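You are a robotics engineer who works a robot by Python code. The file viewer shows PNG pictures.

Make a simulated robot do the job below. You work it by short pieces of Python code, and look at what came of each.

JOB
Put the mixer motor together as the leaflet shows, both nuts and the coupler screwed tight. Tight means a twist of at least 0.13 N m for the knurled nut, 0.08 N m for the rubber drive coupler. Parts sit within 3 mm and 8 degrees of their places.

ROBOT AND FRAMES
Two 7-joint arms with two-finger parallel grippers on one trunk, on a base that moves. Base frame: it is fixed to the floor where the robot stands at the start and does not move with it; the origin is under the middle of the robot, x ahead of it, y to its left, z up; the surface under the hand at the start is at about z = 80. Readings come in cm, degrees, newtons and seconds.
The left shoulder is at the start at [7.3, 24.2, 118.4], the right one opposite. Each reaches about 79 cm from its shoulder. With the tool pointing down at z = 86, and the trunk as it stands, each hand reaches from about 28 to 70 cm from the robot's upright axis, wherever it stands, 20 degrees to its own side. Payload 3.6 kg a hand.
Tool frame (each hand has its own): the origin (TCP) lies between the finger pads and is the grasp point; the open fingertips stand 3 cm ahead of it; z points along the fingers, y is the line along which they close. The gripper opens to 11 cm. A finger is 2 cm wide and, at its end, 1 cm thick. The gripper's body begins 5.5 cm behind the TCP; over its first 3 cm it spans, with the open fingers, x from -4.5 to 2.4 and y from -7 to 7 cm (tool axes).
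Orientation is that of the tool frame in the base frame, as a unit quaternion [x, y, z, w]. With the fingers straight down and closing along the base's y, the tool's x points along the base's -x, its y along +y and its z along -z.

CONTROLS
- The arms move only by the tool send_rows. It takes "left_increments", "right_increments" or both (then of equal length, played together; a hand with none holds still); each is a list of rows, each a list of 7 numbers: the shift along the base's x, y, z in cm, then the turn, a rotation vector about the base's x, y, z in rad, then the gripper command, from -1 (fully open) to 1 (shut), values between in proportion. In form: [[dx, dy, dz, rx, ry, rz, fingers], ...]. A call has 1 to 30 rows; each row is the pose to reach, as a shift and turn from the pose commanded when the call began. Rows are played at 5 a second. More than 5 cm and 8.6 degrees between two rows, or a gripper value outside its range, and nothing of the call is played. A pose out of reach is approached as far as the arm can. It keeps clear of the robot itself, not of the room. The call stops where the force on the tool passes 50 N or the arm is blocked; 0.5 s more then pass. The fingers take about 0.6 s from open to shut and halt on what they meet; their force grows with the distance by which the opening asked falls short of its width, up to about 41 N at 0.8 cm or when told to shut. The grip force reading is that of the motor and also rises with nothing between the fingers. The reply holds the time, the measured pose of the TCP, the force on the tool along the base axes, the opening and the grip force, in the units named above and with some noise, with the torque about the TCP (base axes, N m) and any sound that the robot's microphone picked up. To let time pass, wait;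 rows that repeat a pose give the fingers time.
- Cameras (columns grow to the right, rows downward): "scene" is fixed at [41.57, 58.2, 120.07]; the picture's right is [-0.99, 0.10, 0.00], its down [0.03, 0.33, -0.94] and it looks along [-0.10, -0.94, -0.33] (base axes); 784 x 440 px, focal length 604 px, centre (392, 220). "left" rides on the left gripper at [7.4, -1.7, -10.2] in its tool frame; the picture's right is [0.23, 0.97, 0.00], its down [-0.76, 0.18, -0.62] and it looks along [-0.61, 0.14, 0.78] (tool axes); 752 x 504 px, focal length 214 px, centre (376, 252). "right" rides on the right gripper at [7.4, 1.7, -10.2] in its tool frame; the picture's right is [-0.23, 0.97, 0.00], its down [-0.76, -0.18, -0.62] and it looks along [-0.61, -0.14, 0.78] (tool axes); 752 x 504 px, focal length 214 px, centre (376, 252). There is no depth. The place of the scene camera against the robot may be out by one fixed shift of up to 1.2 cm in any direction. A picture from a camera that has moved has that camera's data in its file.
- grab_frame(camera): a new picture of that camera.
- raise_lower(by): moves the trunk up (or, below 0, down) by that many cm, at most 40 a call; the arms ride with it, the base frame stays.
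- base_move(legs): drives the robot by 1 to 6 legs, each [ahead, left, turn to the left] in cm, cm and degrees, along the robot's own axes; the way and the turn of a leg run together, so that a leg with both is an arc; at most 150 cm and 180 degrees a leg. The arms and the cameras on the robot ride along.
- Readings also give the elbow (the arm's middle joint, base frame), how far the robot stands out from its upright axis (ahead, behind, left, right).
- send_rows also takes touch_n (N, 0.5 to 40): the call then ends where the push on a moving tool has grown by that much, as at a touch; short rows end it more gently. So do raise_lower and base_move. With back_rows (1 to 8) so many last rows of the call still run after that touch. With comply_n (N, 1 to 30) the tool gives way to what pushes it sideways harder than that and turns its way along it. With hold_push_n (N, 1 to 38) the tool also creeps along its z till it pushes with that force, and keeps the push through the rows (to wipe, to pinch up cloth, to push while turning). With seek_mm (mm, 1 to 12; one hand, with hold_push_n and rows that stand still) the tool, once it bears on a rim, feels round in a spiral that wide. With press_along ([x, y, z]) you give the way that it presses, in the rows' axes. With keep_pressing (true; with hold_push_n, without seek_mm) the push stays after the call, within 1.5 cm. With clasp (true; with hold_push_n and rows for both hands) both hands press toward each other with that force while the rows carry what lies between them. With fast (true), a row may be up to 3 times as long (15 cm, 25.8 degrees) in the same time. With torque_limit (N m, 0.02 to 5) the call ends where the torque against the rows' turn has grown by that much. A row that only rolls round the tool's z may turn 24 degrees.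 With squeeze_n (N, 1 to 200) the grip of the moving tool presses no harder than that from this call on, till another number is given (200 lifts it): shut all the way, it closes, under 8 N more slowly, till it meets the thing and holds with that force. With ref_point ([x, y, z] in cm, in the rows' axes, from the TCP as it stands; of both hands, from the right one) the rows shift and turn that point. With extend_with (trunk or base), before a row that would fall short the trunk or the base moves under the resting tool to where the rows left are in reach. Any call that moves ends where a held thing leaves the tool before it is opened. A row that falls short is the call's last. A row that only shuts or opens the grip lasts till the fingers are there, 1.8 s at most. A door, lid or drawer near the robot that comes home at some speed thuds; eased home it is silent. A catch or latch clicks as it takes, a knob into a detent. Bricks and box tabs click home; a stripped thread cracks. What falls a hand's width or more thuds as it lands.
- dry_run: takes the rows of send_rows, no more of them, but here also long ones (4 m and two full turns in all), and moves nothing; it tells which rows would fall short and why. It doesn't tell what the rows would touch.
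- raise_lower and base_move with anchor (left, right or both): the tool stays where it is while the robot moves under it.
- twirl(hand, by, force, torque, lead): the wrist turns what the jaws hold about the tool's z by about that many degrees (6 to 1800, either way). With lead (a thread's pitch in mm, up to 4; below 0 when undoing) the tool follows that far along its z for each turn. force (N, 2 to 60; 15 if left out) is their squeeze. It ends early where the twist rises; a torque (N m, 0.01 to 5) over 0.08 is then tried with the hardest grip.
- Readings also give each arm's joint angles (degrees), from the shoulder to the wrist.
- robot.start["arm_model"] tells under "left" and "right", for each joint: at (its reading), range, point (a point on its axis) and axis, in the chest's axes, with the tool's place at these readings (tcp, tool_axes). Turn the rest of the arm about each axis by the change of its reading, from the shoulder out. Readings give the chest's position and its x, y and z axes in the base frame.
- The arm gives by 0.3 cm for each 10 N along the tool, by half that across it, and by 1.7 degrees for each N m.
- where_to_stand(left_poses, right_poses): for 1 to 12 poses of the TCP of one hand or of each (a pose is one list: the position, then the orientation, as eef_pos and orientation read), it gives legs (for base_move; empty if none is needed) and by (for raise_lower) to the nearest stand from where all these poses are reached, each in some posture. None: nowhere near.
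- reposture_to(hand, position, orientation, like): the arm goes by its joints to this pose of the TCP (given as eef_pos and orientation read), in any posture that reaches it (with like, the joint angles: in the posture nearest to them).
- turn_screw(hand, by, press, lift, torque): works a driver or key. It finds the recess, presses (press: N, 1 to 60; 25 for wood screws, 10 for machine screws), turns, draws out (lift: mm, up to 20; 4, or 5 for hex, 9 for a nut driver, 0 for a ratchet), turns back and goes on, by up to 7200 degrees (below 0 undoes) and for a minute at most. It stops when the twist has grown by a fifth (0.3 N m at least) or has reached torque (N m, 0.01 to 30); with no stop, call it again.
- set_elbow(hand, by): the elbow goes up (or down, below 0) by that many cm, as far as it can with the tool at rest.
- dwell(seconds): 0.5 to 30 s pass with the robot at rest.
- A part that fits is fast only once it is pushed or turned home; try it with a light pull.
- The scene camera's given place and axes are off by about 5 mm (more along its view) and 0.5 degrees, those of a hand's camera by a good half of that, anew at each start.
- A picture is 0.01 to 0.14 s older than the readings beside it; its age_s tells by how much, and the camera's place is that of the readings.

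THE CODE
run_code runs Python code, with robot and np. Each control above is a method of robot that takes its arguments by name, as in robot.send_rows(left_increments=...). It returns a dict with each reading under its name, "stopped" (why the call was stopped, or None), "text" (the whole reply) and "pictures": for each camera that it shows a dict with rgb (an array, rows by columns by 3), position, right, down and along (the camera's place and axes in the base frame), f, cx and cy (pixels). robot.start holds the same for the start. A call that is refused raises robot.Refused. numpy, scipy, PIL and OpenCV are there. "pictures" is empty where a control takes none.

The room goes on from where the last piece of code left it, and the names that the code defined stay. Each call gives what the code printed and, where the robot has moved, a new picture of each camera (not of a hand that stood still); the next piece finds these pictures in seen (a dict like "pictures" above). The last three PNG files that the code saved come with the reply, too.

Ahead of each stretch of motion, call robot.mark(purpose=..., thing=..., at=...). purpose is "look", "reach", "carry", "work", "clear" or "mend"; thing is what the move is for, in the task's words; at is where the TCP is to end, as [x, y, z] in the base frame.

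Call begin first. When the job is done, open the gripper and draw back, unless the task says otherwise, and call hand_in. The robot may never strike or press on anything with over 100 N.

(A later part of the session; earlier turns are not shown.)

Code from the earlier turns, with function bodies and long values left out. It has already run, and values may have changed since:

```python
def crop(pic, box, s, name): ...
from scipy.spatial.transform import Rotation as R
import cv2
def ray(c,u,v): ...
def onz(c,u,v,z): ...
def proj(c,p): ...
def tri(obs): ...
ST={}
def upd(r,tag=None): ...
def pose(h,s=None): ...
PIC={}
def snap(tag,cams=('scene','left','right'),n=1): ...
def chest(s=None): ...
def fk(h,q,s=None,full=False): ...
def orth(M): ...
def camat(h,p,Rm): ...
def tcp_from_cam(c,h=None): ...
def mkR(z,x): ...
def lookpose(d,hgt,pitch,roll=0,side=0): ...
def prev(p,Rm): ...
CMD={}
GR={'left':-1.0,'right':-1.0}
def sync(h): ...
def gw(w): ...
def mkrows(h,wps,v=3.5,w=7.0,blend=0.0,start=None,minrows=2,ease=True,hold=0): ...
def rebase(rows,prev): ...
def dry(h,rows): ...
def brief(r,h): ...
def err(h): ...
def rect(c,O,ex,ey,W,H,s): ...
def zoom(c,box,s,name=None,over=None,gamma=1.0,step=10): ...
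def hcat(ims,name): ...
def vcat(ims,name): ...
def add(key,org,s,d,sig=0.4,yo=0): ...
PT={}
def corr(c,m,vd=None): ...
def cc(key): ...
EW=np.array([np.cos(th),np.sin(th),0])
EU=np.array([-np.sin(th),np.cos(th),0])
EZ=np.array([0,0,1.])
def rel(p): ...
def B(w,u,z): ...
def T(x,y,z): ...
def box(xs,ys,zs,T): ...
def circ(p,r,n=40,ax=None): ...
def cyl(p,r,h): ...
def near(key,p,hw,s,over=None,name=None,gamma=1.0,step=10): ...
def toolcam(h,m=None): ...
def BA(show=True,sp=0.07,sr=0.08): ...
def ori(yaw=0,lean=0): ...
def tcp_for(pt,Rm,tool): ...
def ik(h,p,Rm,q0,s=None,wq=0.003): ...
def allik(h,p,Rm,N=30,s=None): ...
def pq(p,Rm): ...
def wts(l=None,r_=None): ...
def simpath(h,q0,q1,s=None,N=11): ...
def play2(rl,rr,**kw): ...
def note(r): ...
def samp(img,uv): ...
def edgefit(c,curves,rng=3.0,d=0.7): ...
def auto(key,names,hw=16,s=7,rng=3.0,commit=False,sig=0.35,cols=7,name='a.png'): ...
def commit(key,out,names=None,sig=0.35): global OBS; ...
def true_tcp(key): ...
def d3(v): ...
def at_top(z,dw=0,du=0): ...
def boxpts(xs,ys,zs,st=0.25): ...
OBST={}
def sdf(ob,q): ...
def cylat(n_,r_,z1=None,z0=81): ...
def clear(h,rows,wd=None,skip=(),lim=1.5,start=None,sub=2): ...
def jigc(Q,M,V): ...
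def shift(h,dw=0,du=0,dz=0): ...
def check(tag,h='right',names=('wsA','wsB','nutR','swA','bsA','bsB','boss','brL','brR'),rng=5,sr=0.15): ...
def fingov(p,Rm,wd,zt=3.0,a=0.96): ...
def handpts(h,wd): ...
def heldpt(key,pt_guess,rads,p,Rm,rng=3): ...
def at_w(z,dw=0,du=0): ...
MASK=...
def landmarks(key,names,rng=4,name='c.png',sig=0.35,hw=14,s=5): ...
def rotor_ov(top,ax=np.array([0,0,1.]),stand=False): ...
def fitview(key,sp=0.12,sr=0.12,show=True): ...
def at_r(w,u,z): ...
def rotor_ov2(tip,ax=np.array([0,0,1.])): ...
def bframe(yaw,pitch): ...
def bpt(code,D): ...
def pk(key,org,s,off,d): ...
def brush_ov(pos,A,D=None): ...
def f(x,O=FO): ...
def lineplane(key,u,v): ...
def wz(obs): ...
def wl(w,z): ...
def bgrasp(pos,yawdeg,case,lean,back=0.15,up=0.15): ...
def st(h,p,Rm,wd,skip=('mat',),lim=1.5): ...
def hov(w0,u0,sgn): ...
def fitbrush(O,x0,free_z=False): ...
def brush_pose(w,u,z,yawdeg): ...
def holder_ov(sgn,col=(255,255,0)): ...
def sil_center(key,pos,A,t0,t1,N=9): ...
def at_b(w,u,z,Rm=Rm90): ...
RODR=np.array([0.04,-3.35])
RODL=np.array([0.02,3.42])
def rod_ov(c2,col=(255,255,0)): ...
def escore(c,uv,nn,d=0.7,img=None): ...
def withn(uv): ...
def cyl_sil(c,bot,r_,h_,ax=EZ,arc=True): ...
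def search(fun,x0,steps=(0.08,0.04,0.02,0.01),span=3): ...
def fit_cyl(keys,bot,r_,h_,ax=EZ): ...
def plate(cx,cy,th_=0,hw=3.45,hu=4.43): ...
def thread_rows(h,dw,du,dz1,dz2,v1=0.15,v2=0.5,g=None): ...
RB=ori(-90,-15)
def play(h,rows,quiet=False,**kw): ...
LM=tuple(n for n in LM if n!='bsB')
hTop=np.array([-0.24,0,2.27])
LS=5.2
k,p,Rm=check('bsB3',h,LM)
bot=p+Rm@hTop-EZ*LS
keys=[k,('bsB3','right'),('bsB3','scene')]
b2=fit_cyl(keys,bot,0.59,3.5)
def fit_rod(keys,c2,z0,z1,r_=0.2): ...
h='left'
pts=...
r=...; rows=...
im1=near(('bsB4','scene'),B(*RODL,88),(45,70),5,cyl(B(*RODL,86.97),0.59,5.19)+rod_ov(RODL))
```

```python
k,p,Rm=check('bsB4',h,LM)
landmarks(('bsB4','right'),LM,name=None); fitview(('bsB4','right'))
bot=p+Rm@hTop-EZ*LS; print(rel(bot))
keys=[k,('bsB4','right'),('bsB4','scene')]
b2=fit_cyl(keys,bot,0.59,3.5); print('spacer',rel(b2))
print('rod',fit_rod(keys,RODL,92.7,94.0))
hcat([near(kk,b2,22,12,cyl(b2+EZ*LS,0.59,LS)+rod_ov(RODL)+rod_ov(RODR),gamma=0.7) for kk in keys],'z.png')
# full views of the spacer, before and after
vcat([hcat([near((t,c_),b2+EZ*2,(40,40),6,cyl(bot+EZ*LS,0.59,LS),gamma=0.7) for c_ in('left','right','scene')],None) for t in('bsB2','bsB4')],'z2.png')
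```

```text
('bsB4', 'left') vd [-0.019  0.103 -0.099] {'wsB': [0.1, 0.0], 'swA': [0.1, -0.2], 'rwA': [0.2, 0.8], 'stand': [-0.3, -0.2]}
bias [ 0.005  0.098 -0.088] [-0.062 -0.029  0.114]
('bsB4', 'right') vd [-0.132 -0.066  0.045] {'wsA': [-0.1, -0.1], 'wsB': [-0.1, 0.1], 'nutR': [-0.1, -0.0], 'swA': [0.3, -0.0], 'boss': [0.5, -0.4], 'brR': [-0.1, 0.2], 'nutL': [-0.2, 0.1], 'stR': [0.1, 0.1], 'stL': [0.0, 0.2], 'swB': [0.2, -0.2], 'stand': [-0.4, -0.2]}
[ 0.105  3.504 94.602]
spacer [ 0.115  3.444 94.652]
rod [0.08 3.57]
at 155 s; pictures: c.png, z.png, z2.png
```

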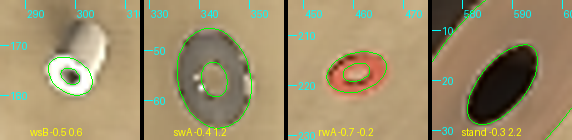

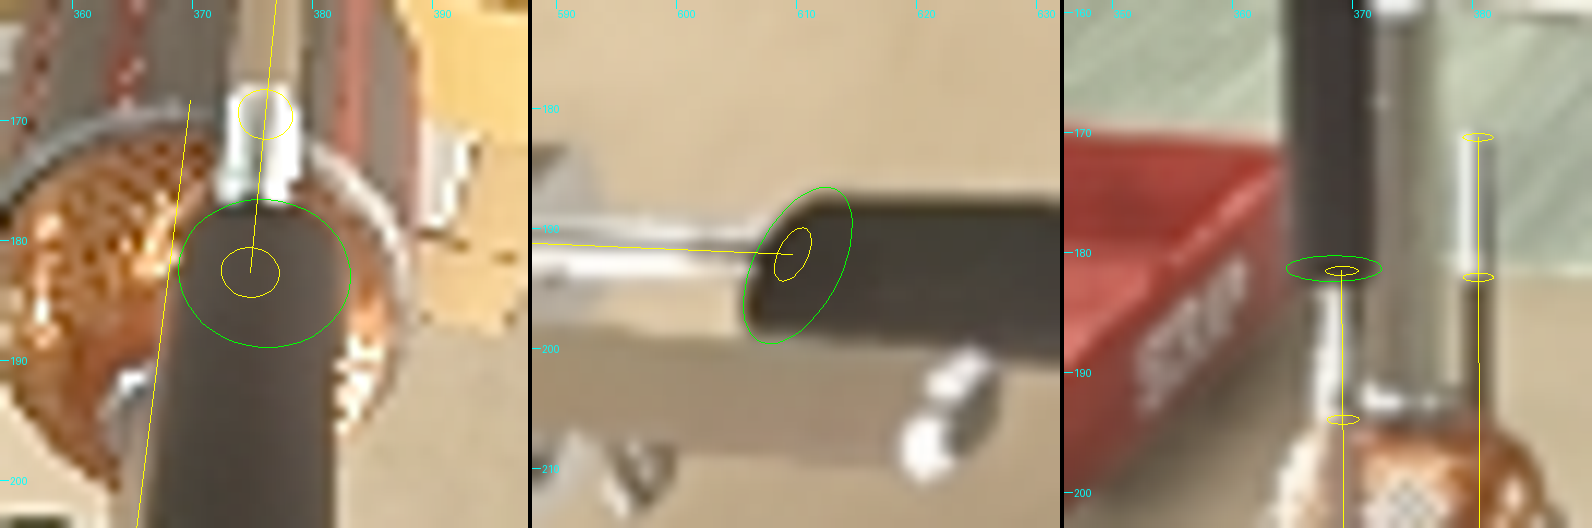

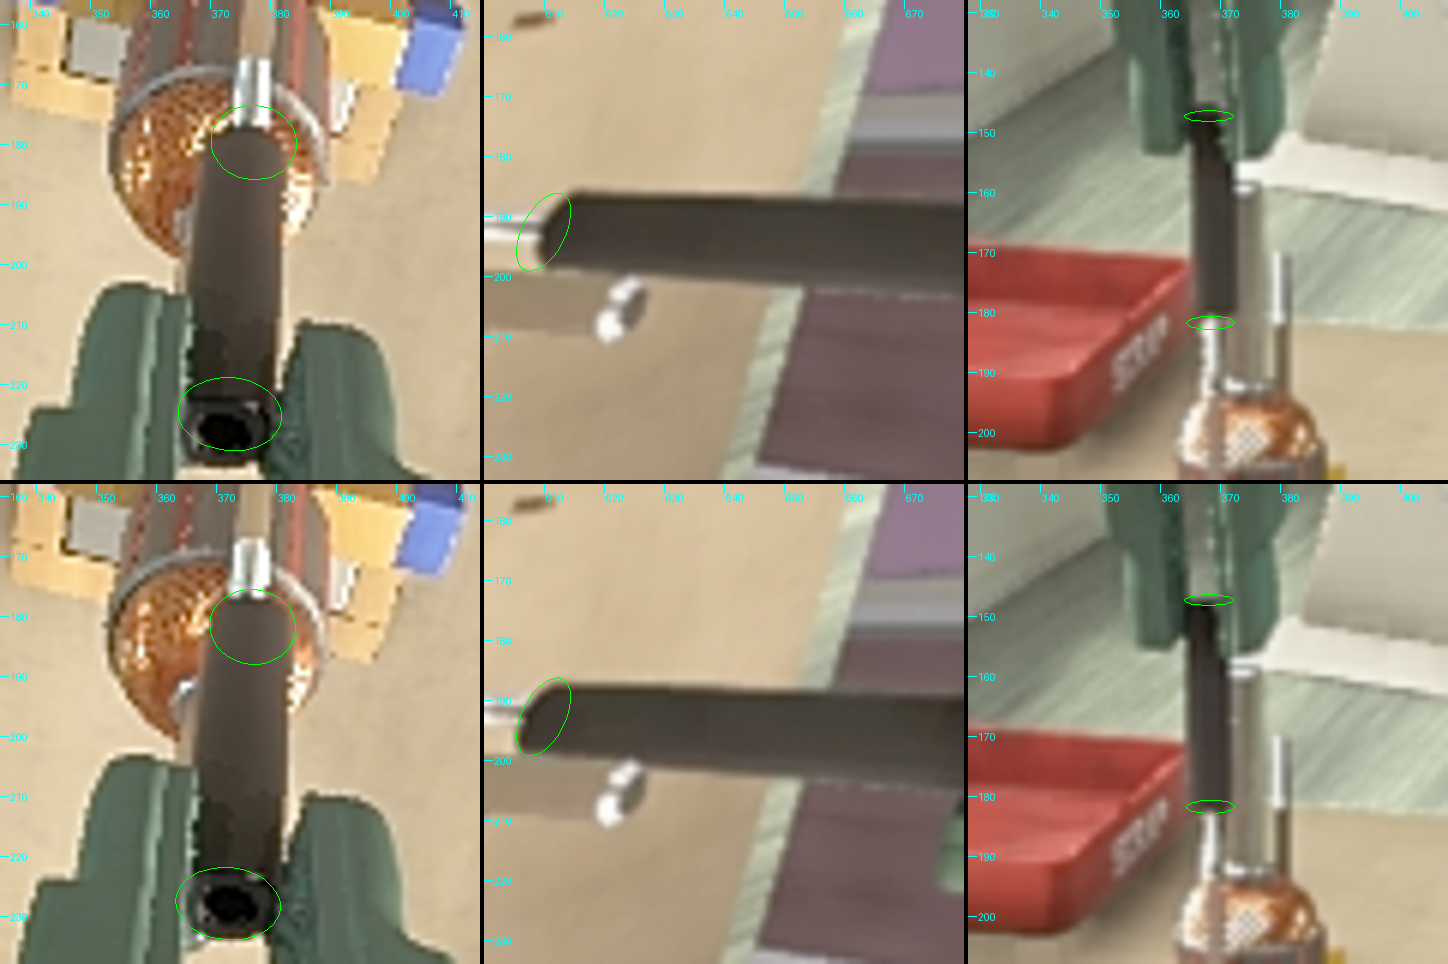

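```python
h='left'
pts=[(0,0,-0.05),(-0.04,0.015,-0.07),(-0.08,0.03,-0.08),(-0.12,0.04,-0.08),(-0.13,0.04,-0.09),(-0.10,0.03,-0.16),(-0.09,0.03,-0.3),(-0.09,0.03,-0.5),(-0.09,0.03,-0.9),(-0.09,0.03,-1.4)]
rows=[[*(a*EW+b*EU+c*EZ),0,0,0,1] for a,b,c in pts]
r=play(h,rows,touch_n=4)
print(rel(CMD[h][0]))
if not r['stopped']:
    dz=(81.78+0.12)-(94.62-1.4)
    rows=mkrows(h,[(shift(h,0,0,dz),RB,1)],v=0.5,ease=False)
    print(len(rows),clear(h,rows,wd=1.15))
    r=play(h,rows,touch_n=3)
    print(rel(CMD[h][0]))
o=snap('bsB5',n=3)
im1=near(('bsB5','scene'),B(*RODL,88),(45,70),5,cyl(B(*RODL,86.97),0.59,5.19)+rod_ov(RODL))
im1.save('z.png')
```

```text
t=157.2 left pos [36.59, -27.45, 100.66] F [-0.9, -0.5, 0.8] T [0.01, 0.05, 0.0] w 1.12 gf 18.6 | stopped: None | left joints allow a turn about the tool's z of: [230.0, -210.0]
[  0.008   4.258 100.62 ]
23 [(0.26, ('rodL', 'fing'), 11.5), (0.26, ('rodL', 'tip'), 6.0), (0.42, ('core', 'tip'), 23.0), (0.52, ('rodL', 'carr'), 20.5), (0.54, ('rodL', 'body'), 23.0), (0.61, ('rodL', 'conn'), 23.0), (0.91, ('shaft', 'conn'), 23.0), (1.01, ('core', 'fing'), 23.0), (1.19, ('dome', 'tip'), 23.0)]
t=162.2 left pos [36.52, -27.39, 89.33] F [0.7, -1.0, -1.6] T [-0.02, 0.03, -0.02] w 1.12 gf 18.8 | stopped: None | left joints allow a turn about the tool's z of: [190.0, -160.0]
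[ 0.008  4.258 89.3  ]
at 162 s; pictures: scene, left, z.png
```

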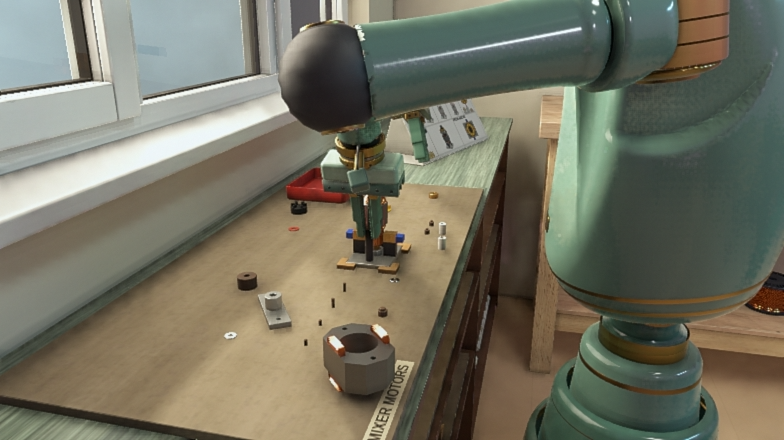

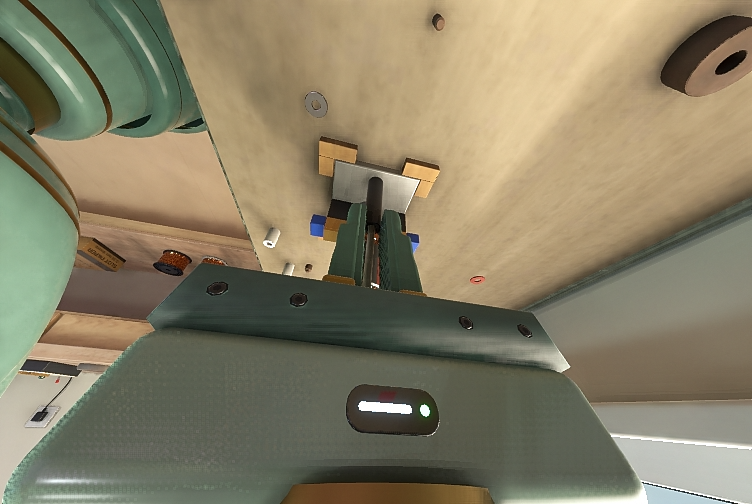

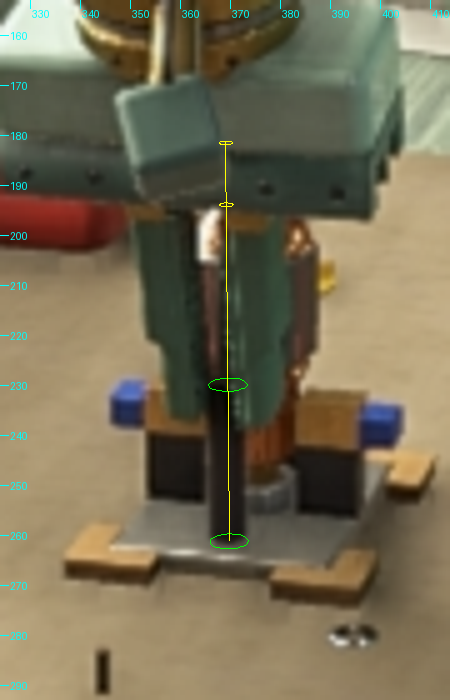

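```python
SC=(PT['stR']+PT['stL'])/2; print(rel(SC))
good=[]
for kk,c0 in PIC.items():
    c=cc(kk); d=(SC-c['position'])@c['along']
    if d>3:
        u,v=proj(c,SC)
        if 30<u<720 and 20<v<480:
            if kk[1]=='scene' or cv2.pointPolygonTest(MASK[kk[1]].astype(np.float32),(float(u),float(v)),True)<-4:
                good.append((round(c['f']/d,1),kk,np.round(rel(c['position']),0).tolist()))
good.sort(key=lambda a:-a[0]); print([g for g in good if g[1][1]!='scene'][:12])
ims=[near(('bsB5','scene'),SC-EZ*2,55,6)]
for g in [g for g in good if g[1][1]!='scene'][:2]:
    ims.append(near(g[1],SC-EZ*1,55,6))
hcat(ims,'z.png')
```

```text
[-7.03  33.213 85.532]
[(np.float64(10.5), ('b1', 'left'), [5.0, 31.0, 109.0]), (np.float64(10.5), ('b4', 'left'), [5.0, 31.0, 109.0]), (np.float64(10.5), ('b5', 'left'), [5.0, 31.0, 109.0]), (np.float64(10.5), ('b6', 'left'), [5.0, 31.0, 109.0]), (np.float64(10.5), ('b7', 'left'), [5.0, 31.0, 109.0]), (np.float64(10.5), ('b8', 'left'), [5.0, 31.0, 109.0]), (np.float64(10.4), ('w1', 'left'), [5.0, 31.0, 109.0]), (np.float64(10.4), ('b9', 'left'), [5.0, 31.0, 109.0]), (np.float64(10.4), ('b10', 'left'), [5.0, 31.0, 109.0]), (np.float64(10.0), ('r4', 'left'), [-7.0, -2.0, 106.0]), (np.float64(9.3), ('r3', 'left'), [-7.0, -2.0, 109.0]), (np.float64(6.7), ('w2', 'right'), [-7.0, -23.0, 108.0])]
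at 162 s; pictures: z.png
```

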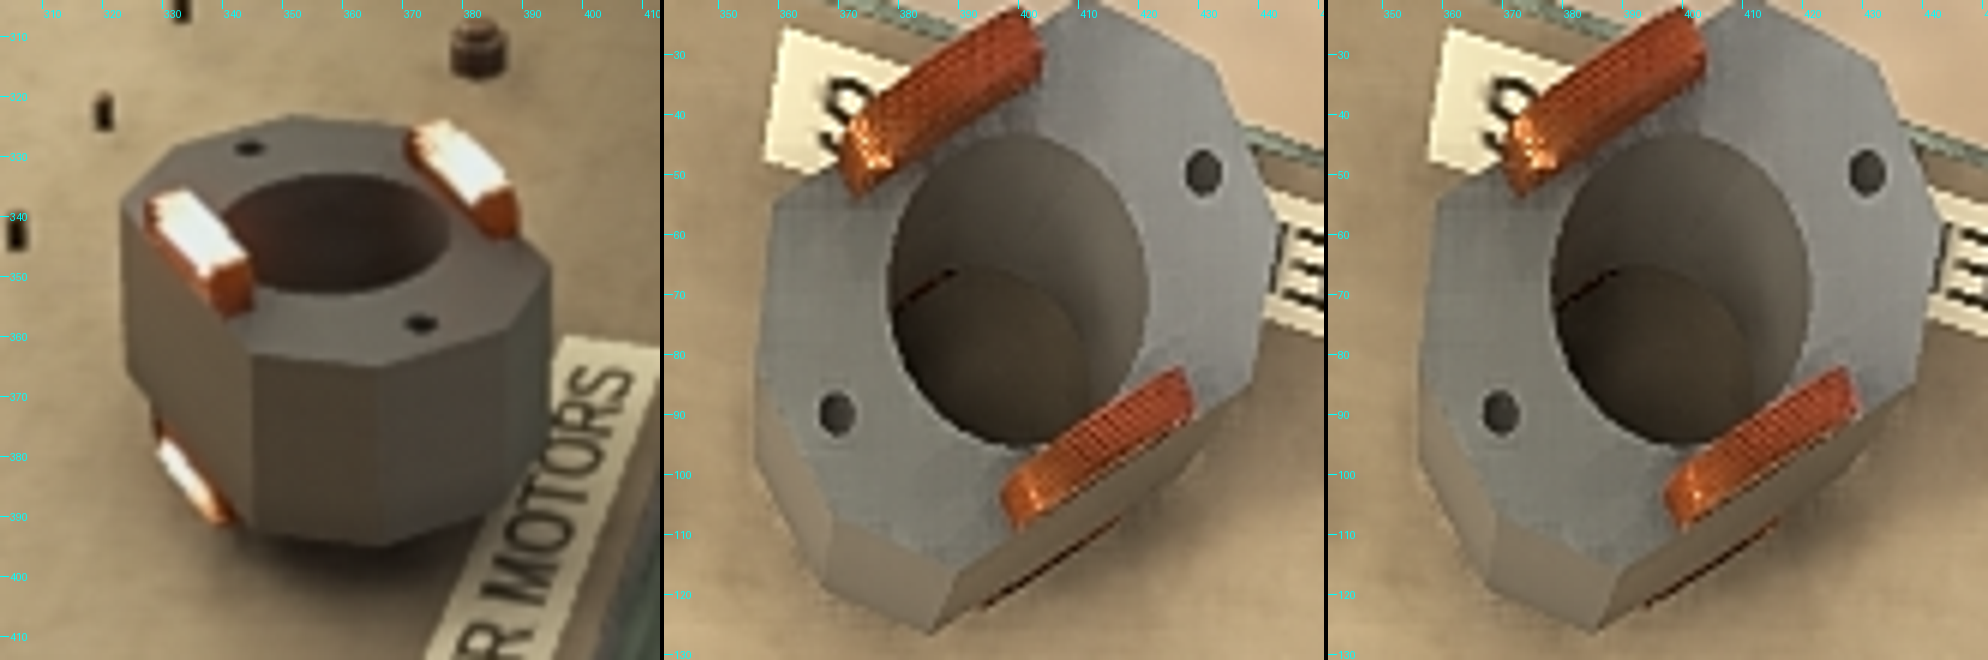

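```python
sa=PT['stL']-PT['stR']; sa[2]=0; HS=np.linalg.norm(sa)/2; sa/=np.linalg.norm(sa); sb=np.cross(sa,EZ)  # sb ~ +w after placing
print(HS,d3(sa),d3(sb),np.degrees(np.arctan2(sa@EU,sa@EW)))
c=cc(('b1','left'))
for uv in [(359,55.5),(356.2,83),(369,105),(388.7,115.5),(438.5,85.5),(443,59),(432.5,32),(413,21),(385,126.8),(367,117.5)]:
    q=onz(c,*uv,85.53)-SC; print(uv,round(q@sa,2),round(q@sb,2))
c=cc(('bsB5','scene'))
for uv in [(323,337),(333,328),(351.5,323),(345,363),(366,365),(387,359),(395,348)]:
    q=onz(c,*uv,85.53)-SC; print(uv,round(q@sa,2),round(q@sb,2))
```

```text
3.386776254341242 [-0.678  0.735  0.   ] [ 0.735  0.678 -0.   ] 132.6750206709329
(359, 55.5) -2.69 -2.82
(356.2, 83) -4.09 -1.1
(369, 105) -3.97 1.05
(388.7, 115.5) -2.73 2.79
(438.5, 85.5) 2.9 2.93
(443, 59) 4.27 1.19
(432.5, 32) 4.3 -1.16
(413, 21) 3.05 -2.74
(385, 126.8) -3.56 3.48
(367, 117.5) -4.71 1.88
(323, 337) -2.87 2.81
(333, 328) -4.14 1.08
(351.5, 323) -4.17 -1.19
(345, 363) 2.86 2.88
(366, 365) 4.18 1.21
(387, 359) 4.23 -1.14
(395, 348) 2.79 -2.87
at 162 s; pictures: none, as the robot has not moved
```

```python
h='left'
def stat_model(c0,a,hgt=3.55):
    b=np.cross(a,EZ)
    V=np.array([(2.85,2.87),(4.2,1.13),(4.2,-1.13),(2.85,-2.87),(-2.85,-2.87),(-4.2,-1.13),(-4.2,1.13),(-2.85,2.87),(2.85,2.87)])
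    top=c0+V[:,:1]*a+V[:,1:]*b
    return [top,(top-EZ*hgt,(0,160,255)),circ(c0,2.12),circ(c0+HS*a,0.27),circ(c0-HS*a,0.27)]
RS=ori(-90+42.68,0); print(RS.T@sa)
ps=SC+EZ*(3.2-1.4)
p0,R0=CMD[h]
OBST['spL']=('cyl',*RODL,0.6,81,87.0)
g1=gw(2.2); gs=GR[h]; GR[h]=g1
wps=[(p0+EZ*8,R0,g1),(p0+EZ*11+EU*1.5,R0,gw(2.6)),(B(-3,18,98.5),ori(-70,-7),gw(6)),(ps+EZ*7,RS,gw(7.6)),(ps+EZ*2.6,RS,gw(7.6))]
rows=mkrows(h,wps,v=3.2,blend=0.7,hold=3)
print(len(rows),clear(h,rows)); print(dry(h,rows)); GR[h]=gs
robot.mark(purpose='clear',thing='long black spacer on the left tie rod',at=(p0+EZ*11).tolist())
r=play(h,[[0,0,0,0,0,0,g1]]*2)
robot.mark(purpose='reach',thing='stator',at=ps.tolist())
r=play(h,rows)
k,p,Rm=check('st0',h,LM)
im1=near(k,SC,(120,90),4,stat_model(SC,sa))
im3=near(('st0','scene'),SC,60,6,stat_model(SC,sa))
hcat([im1,im3],'z.png')
near(('st0','scene'),B(0,0,88),(45,70),5,cyl(B(*RODL,86.97),0.59,5.19)+rod_ov(RODL),'z2.png')
```

```text
[1. 0. 0.]
19 [(0.23, ('stator', 'tip'), 16.0), (0.49, ('spL', 'tip'), 0.5), (0.54, ('rodL', 'body'), 0.0), (0.58, ('core', 'tip'), 2.0), (0.61, ('rodL', 'conn'), 0.0), (0.79, ('rodL', 'fing'), 2.5), (0.79, ('rodL', 'tip'), 3.0), (0.91, ('shaft', 'conn'), 1.0), (0.93, ('rodL', 'carr'), 0.0), (1.13, ('core', 'fing'), 0.0), (1.35, ('dome', 'tip'), 2.0)]
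every row is in reach
t=163.0 left pos [36.47, -27.39, 89.38] F [0.3, -0.1, -0.2] T [0.01, 0.01, -0.03] w 2.23 gf 0.0 | stopped: None | left joints allow a turn about the tool's z of: [190.0, -160.0]
t=166.9 left pos [39.56, 2.13, 89.81] F [0.9, 0.0, 0.1] T [0.03, 0.02, 0.0] w 7.67 gf 0.0 | stopped: None | left joints allow a turn about the tool's z of: [200.0, -140.0]
('st0', 'left') vd [-0.093 -0.062 -0.013] {'stL': [-0.1, -0.0]}
bias [ 0.024  0.04  -0.093] [ 0.188 -0.323 -0.234]
at 167 s; pictures: scene, left, c.png, z.png, z2.png
```

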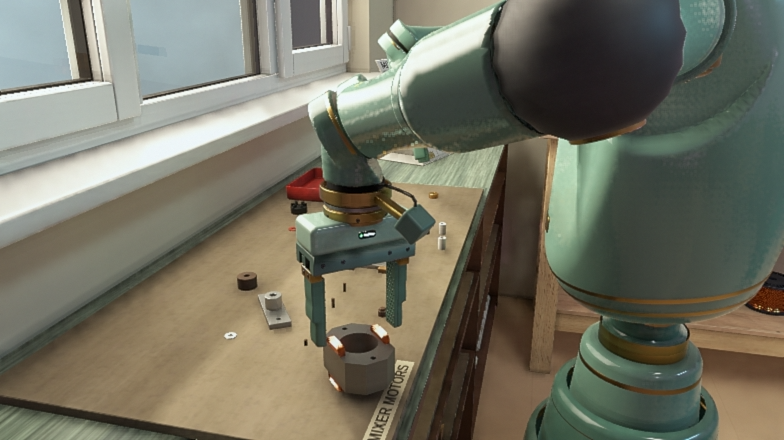

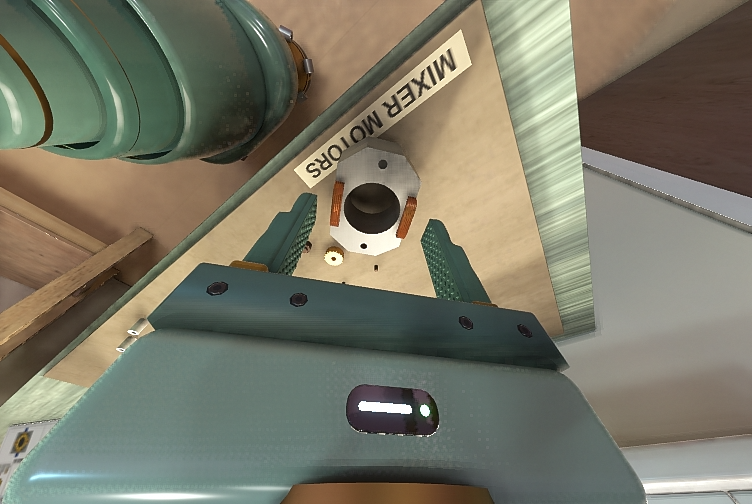

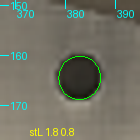

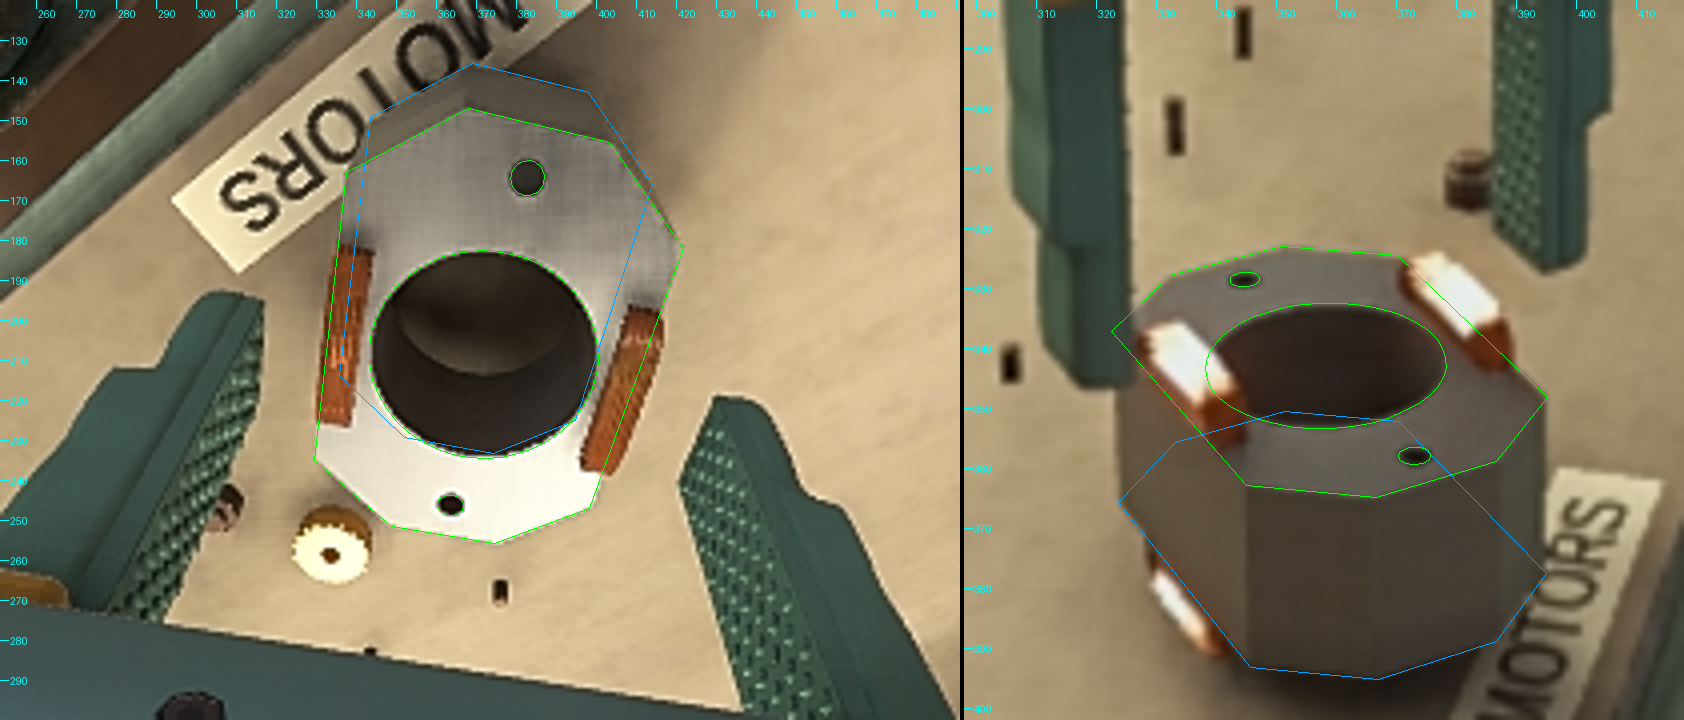

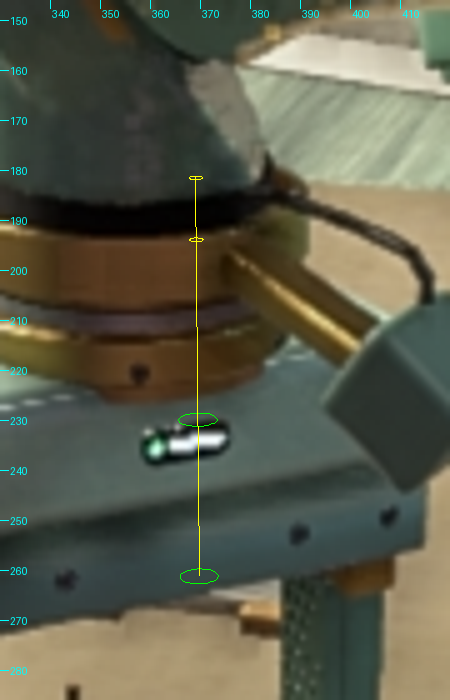

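```python
h='left'
bias=0.03*EW+0.04*EU-0.07*EZ
rows=mkrows(h,[(ps-bias,RS,gw(7.0))],v=0.9,hold=1)
r=play(h,rows)
r=play(h,[[0,0,0,0,0,0,gw(5.9)],[0,0,0,0,0,0,1],[0,0,0,0,0,0,1],[0,0,0,0,0,0,1]],squeeze_n=200)
o=snap('st1',n=4); k=('st1',h)
def fit_stat(key,c0,a,full=False):
    """pose of the stator's top face in one picture; returns centre and axis"""
    c=cc(key); img=c['rgb'].astype(np.float32)
    def cur(x):
        aa=R.from_rotvec(EZ*x[3]*0.2).as_matrix()@a; cc0=c0+x[0]*EW+x[1]*EU+x[2]*EZ
        return cc0,aa
    def f(x):
        cc0,aa=cur(x); cs=[circ(cc0,2.1,60),circ(cc0+HS*aa,0.27,30),circ(cc0-HS*aa,0.27,30)]
        return sum(escore(c,*withn(proj(c,q)),img=img).mean() for q in cs)
    return cur(search(f,[0,0,0,0],span=2))
c1,a1=fit_stat(k,SC,sa); p,Rm=tcp_from_cam(cc(k),h) if False else tcp_from_cam(PIC[k],h)
print(rel(c1),np.degrees(np.arctan2(a1@EU,a1@EW)),Rm.T@(c1-p),Rm.T@a1)
im1=near(k,SC,(120,90),4,stat_model(c1,a1))
im3=near(('st1','scene'),SC,60,6,stat_model(SC,sa))
hcat([im1,im3],'z.png')
```

```text
t=168.2 left pos [39.6, 2.12, 87.35] F [-0.7, 0.5, -0.3] T [0.01, 0.01, 0.01] w 7.05 gf 0.0 | stopped: None | left joints allow a turn about the tool's z of: [200.0, -140.0]
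t=169.6 left pos [39.6, 2.12, 87.32] F [-0.6, 1.1, 1.1] T [-0.05, 0.2, 0.02] w 5.74 gf 41.3 | stopped: None | left joints allow a turn about the tool's z of: [200.0, -140.0]
[-6.95  33.233 85.382] 132.6750206709329 [-0.001  0.009  1.856] [1.    0.002 0.001]
at 170 s; pictures: scene, left, z.png
```

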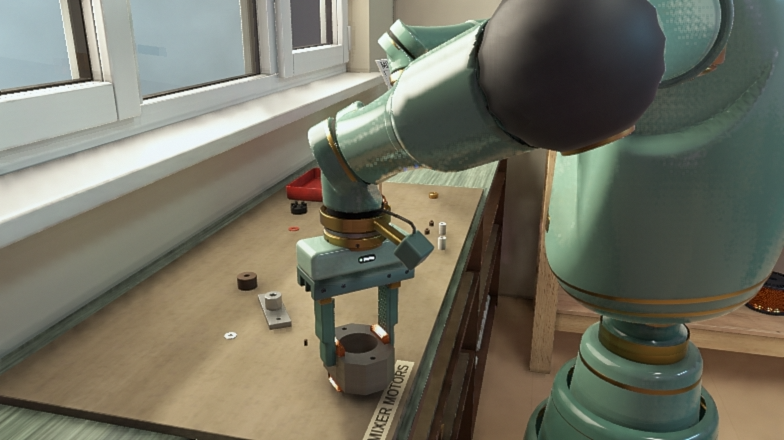

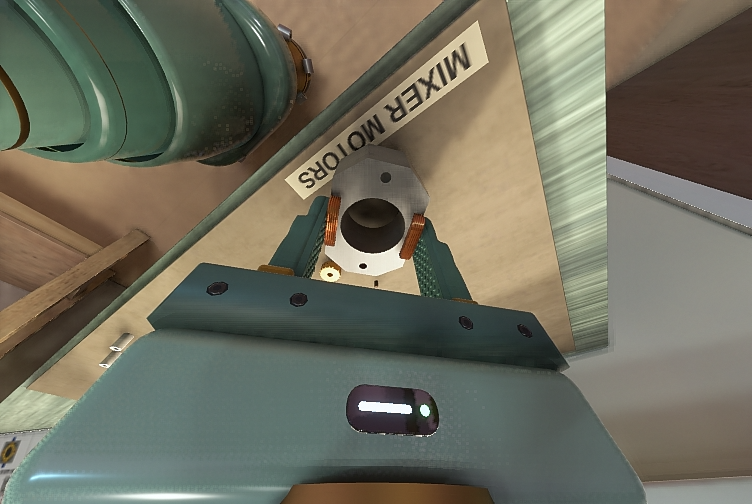

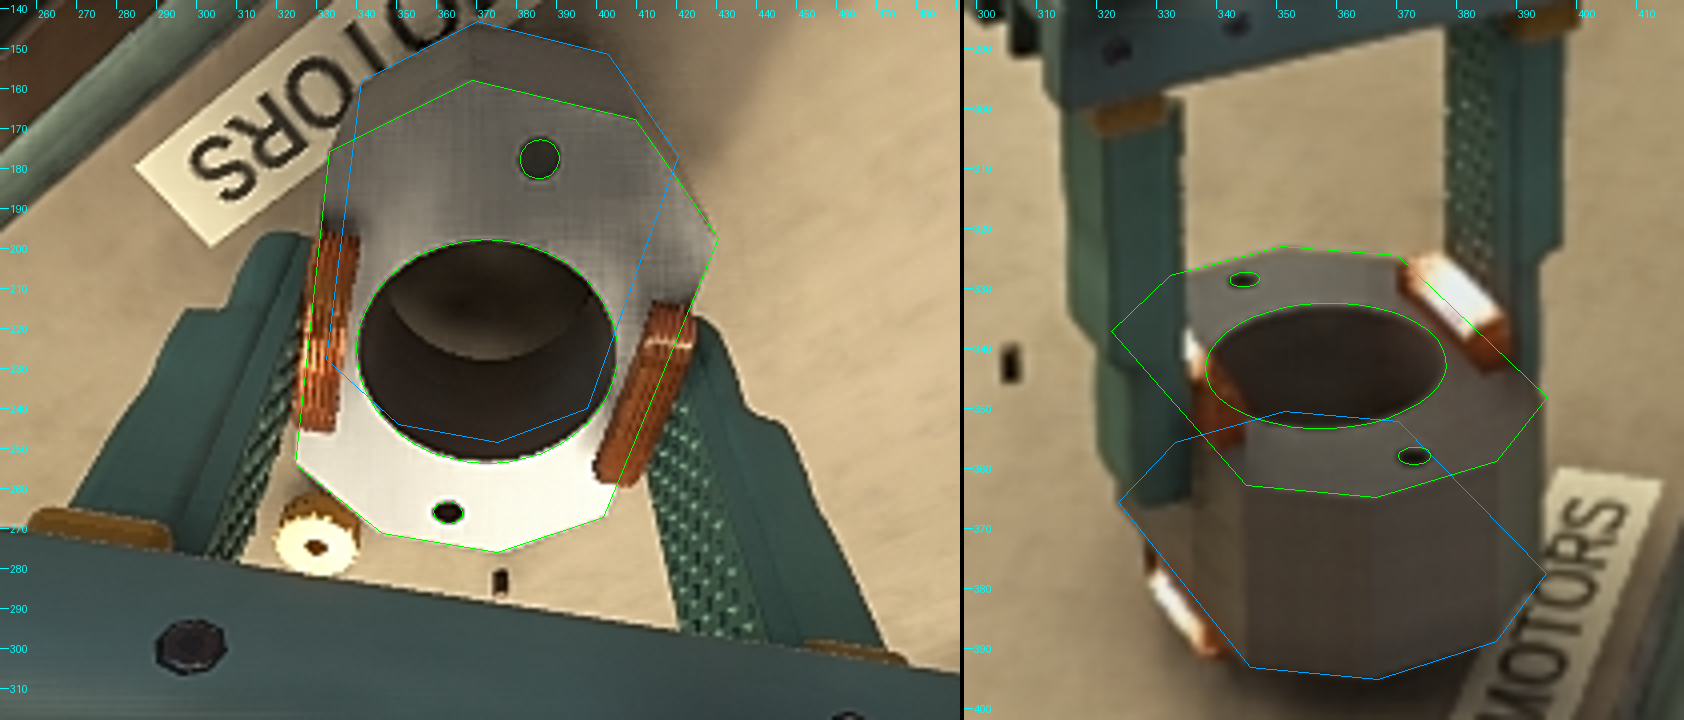

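```python
h='left'
del OBST['stator']; LM=tuple(n for n in LM if n not in('stR','stL'))
sT=np.array([0,0,1.8]); HST=3.55
Rm90=ori(-90,0)
JC=(np.array(RODL)+np.array(RODR))/2; print(JC)
tgt=B(*JC,94.62+0.5+HST+1.8)-(0.12*EW+0.04*EU)+EZ*0.15
p0,R0=CMD[h]; w_,u_,z_=rel(tgt)
rows=mkrows(h,[(p0+EZ*4,R0,1),(B(-4,22,100),ori(-68,0),1),(B(w_,9,104.4),Rm90,1),(B(w_,u_,104.4),Rm90,1),(tgt,Rm90,1)],v=2.4,w=6,blend=0.6,hold=3)
print(len(rows),clear(h,rows,wd=5.75)); print(dry(h,rows))
print(np.round([rel(p0+rw[:3]-EZ*(1.8+HST)) for rw in rows],2))
robot.mark(purpose='carry',thing='stator onto the tie rods',at=B(*JC,86.97+HST+1.8).tolist())
r=play(h,rows)
k,p,Rm=check('st2',h,LM)
landmarks(('st2','right'),LM,name=None); fitview(('st2','right'))
c1,a1=fit_stat(k,p+Rm@sT,Rm[:,0]*[1,1,0]); print(rel(c1),np.degrees(np.arctan2(a1@EU,a1@EW)),Rm.T@(c1-p),rel(p+Rm@sT))
keys=[k,('st2','right'),('st2','scene')]
ov=stat_model(c1,a1)+rod_ov(RODL)+rod_ov(RODR)+[(circ(c1+s*HS*a1-EZ*HST,0.27),(255,0,255)) for s in(-1,1)]
hcat([near(k,c1-EZ*3,(70,90),4,ov),near(keys[1],c1-EZ*3,(90,70),4,ov),near(keys[2],c1-EZ*5,(45,65),6,ov)],'z.png')
```

```text
[0.03  0.035]
24 []
every row is in reach
[[-7.06 33.17 82.77]
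 [-7.06 33.17 84.67]
 [-6.84 32.35 86.62]
 [-6.34 30.55 88.07]
 [-5.84 28.71 89.49]
 [-5.33 26.87 90.91]
 [-4.83 25.02 92.33]
 [-4.32 23.18 93.74]
 [-3.76 21.2  94.89]
 [-3.11 19.05 95.65]
 [-2.46 16.88 96.38]
 [-1.81 14.71 97.12]
 [-1.15 12.54 97.85]
 [-0.5  10.37 98.59]
 [-0.11  8.11 99.02]
 [-0.09  5.74 99.05]
 [-0.09  3.36 99.05]
 [-0.09  1.04 98.99]
 [-0.09 -0.   97.65]
 [-0.09 -0.01 95.87]
 [-0.09 -0.01 95.27]
 [-0.09 -0.01 95.27]
 [-0.09 -0.01 95.27]
 [-0.09 -0.01 95.27]]
t=173.2 left pos [38.1, -22.17, 104.13] F [0.5, 1.0, -0.5] T [0.0, 0.01, 0.01] w 0.00 gf 29.9 | stopped: stopped in row 16 (left hand): the held thing left the tool; the commanded pose is now the measured one | left joints allow a turn about the tool's z of: [240.0, -190.0] / heard: thud / stopped in row 16 (left hand): the held thing left the tool; the commanded pose is now the measured one
('st2', 'left') vd [ 0.059  0.057 -0.012] {'swA': [-0.1, 0.1], 'boss': [0.1, -0.0], 'brL': [0.1, 0.1], 'brR': [0.2, 0.1], 'stand': [-0.3, -0.4]}
bias [ 0.058  0.067 -0.019] [ 0.056 -0.008 -0.017]
('st2', 'right') vd [ 0.014 -0.073 -0.001] {'wsA': [-0.2, -0.0], 'wsB': [0.0, 0.1], 'nutR': [-0.0, 0.0], 'swA': [0.6, 0.1], 'brR': [0.0, 0.3], 'swB': [-0.1, -0.7], 'stand': [-0.2, 0.0]}
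[  0.075   9.809 102.141] 91.6562533923722 [-0.151  0.366  1.859] [ -0.295   9.949 102.201]
at 173 s; pictures: scene, left, c.png, z.png
```

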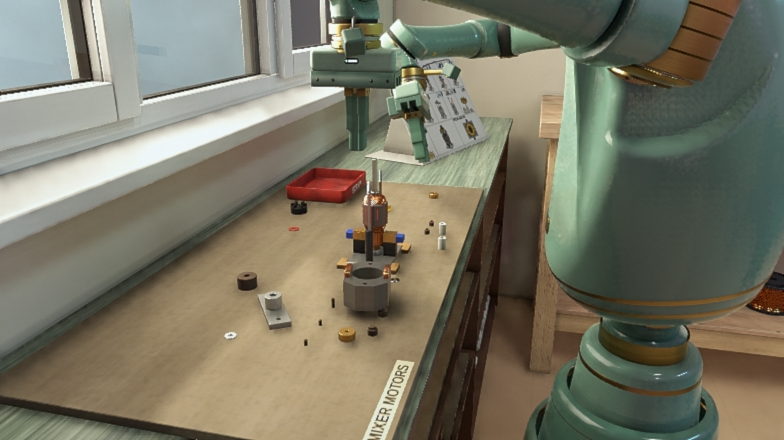

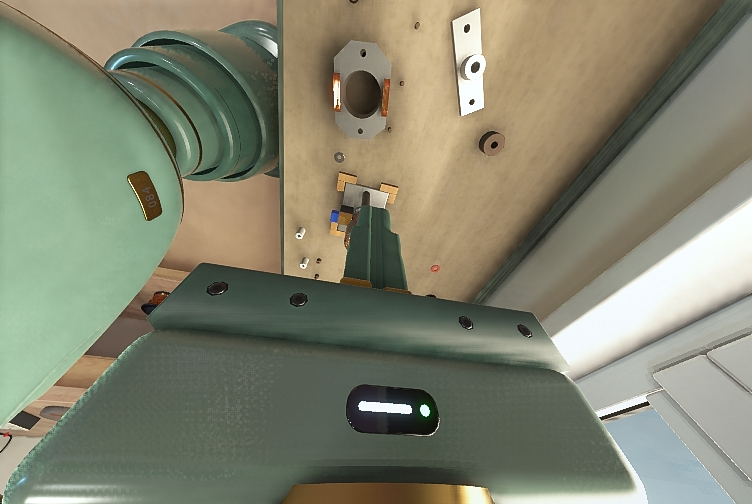

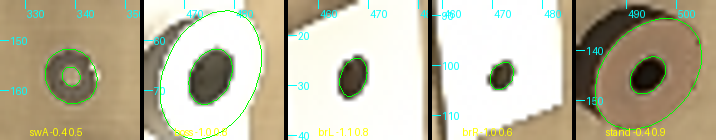

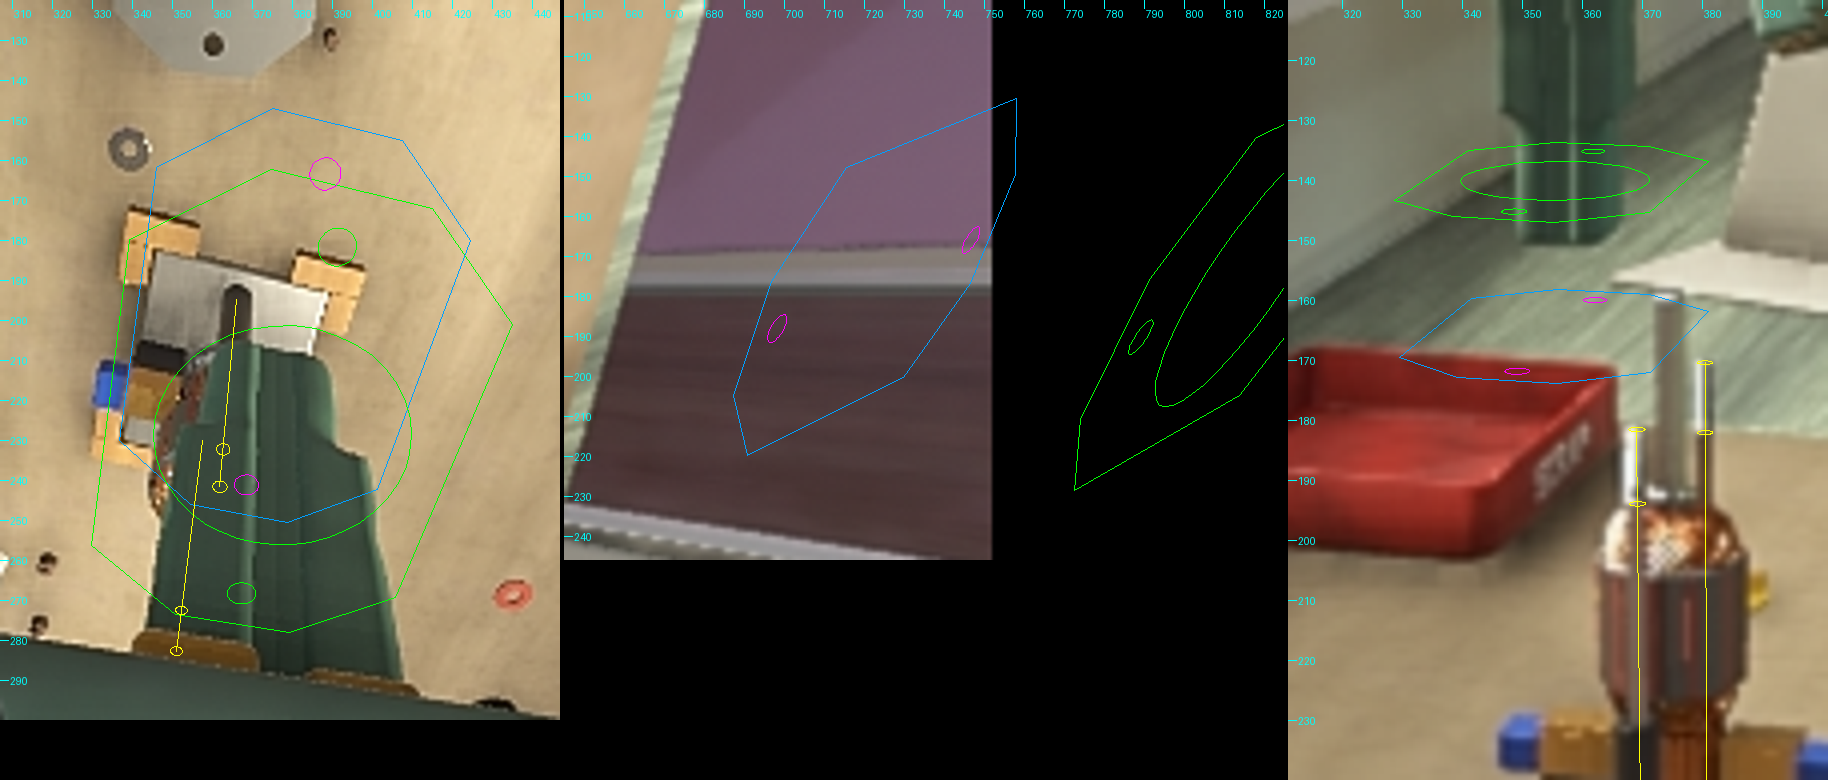

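```python
k=('st2','left')
c=cc(k)
hl=onz(c,363.5,52.5,85.53); hr=onz(c,360,131,85.53); print(rel(hl),rel(hr),np.linalg.norm(hl-hr))
a=(hl-hr)/np.linalg.norm(hl-hr)
c1,a1=fit_stat(k,(hl+hr)/2,a); print(rel(c1),np.degrees(np.arctan2(a1@EU,a1@EW)))
keys=[k,('st2','right'),('st2','scene')]
ov=stat_model(c1,a1)+[(circ(PT['nutL'],1.0),(255,255,0)),(circ(PT['swA'],0.75),(255,255,0))]
hcat([near(k,c1-EZ*2,(65,90),5,ov),near(keys[1],c1-EZ*3,(50,50),6,ov),near(keys[2],c1-EZ*2,(55,60),6,ov)],'z.png')
hcat([near(('bsB5','scene'),c1-EZ*2,(70,60),6),near(keys[2],c1-EZ*2,(70,60),6)],'z2.png')
print(ST['text'])
```

```text
[-3.729 19.249 85.53 ] [-2.662 12.533 85.53 ] 6.800775508842538
[-3.185 15.851 85.51 ] 99.59737928056572
clock: 173.2
left_eef_pos: [38.1, -22.17, 104.13]
left_orientation: [0.809, 0.588, 0.0, -0.002]
left_contact_force: [0.5, 1.0, -0.5]
left_torque: [0.0, 0.01, 0.01]
left_gripper_width: 0.0
left_gripper_force: 29.9
left_joint angles: [114.9, 32.0, -98.8, 115.2, 134.1, -101.4, 24.7]
left_elbow: [40.97, 6.53, 125.04]
right_eef_pos: [25.38, -49.26, 95.76]
right_orientation: [0.14, 0.964, 0.205, -0.095]
right_contact_force: [0.2, 0.5, -0.6]
right_torque: [-0.04, 0.01, -0.01]
right_gripper_width: 2.58
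right_gripper_force: 0.0
right_joint angles: [84.7, 58.4, -82.9, 116.5, 134.8, -95.3, 80.9]
right_elbow: [3.3, -72.77, 113.87]
left joints allow a turn about the tool's z of: [240.0, -190.0]
trunk travel left (down, up): [-29.6, 46.7]
robot x, y, heading: [-4.61, -17.97, -19.6]
stands out: [49.1, 29.6, 44.6, 55.9]
chest position: [0.74, -19.75, 118.33]
chest axes: [[0.9314, -0.3309, -0.1513], [0.3347, 0.9423, -0.0005], [0.1428, -0.0501, 0.9885]]
heard: thud
stopped in row 16 (left hand): the held thing left the tool; the commanded pose is now the measured one
at 173 s; pictures: z.png, z2.png
```

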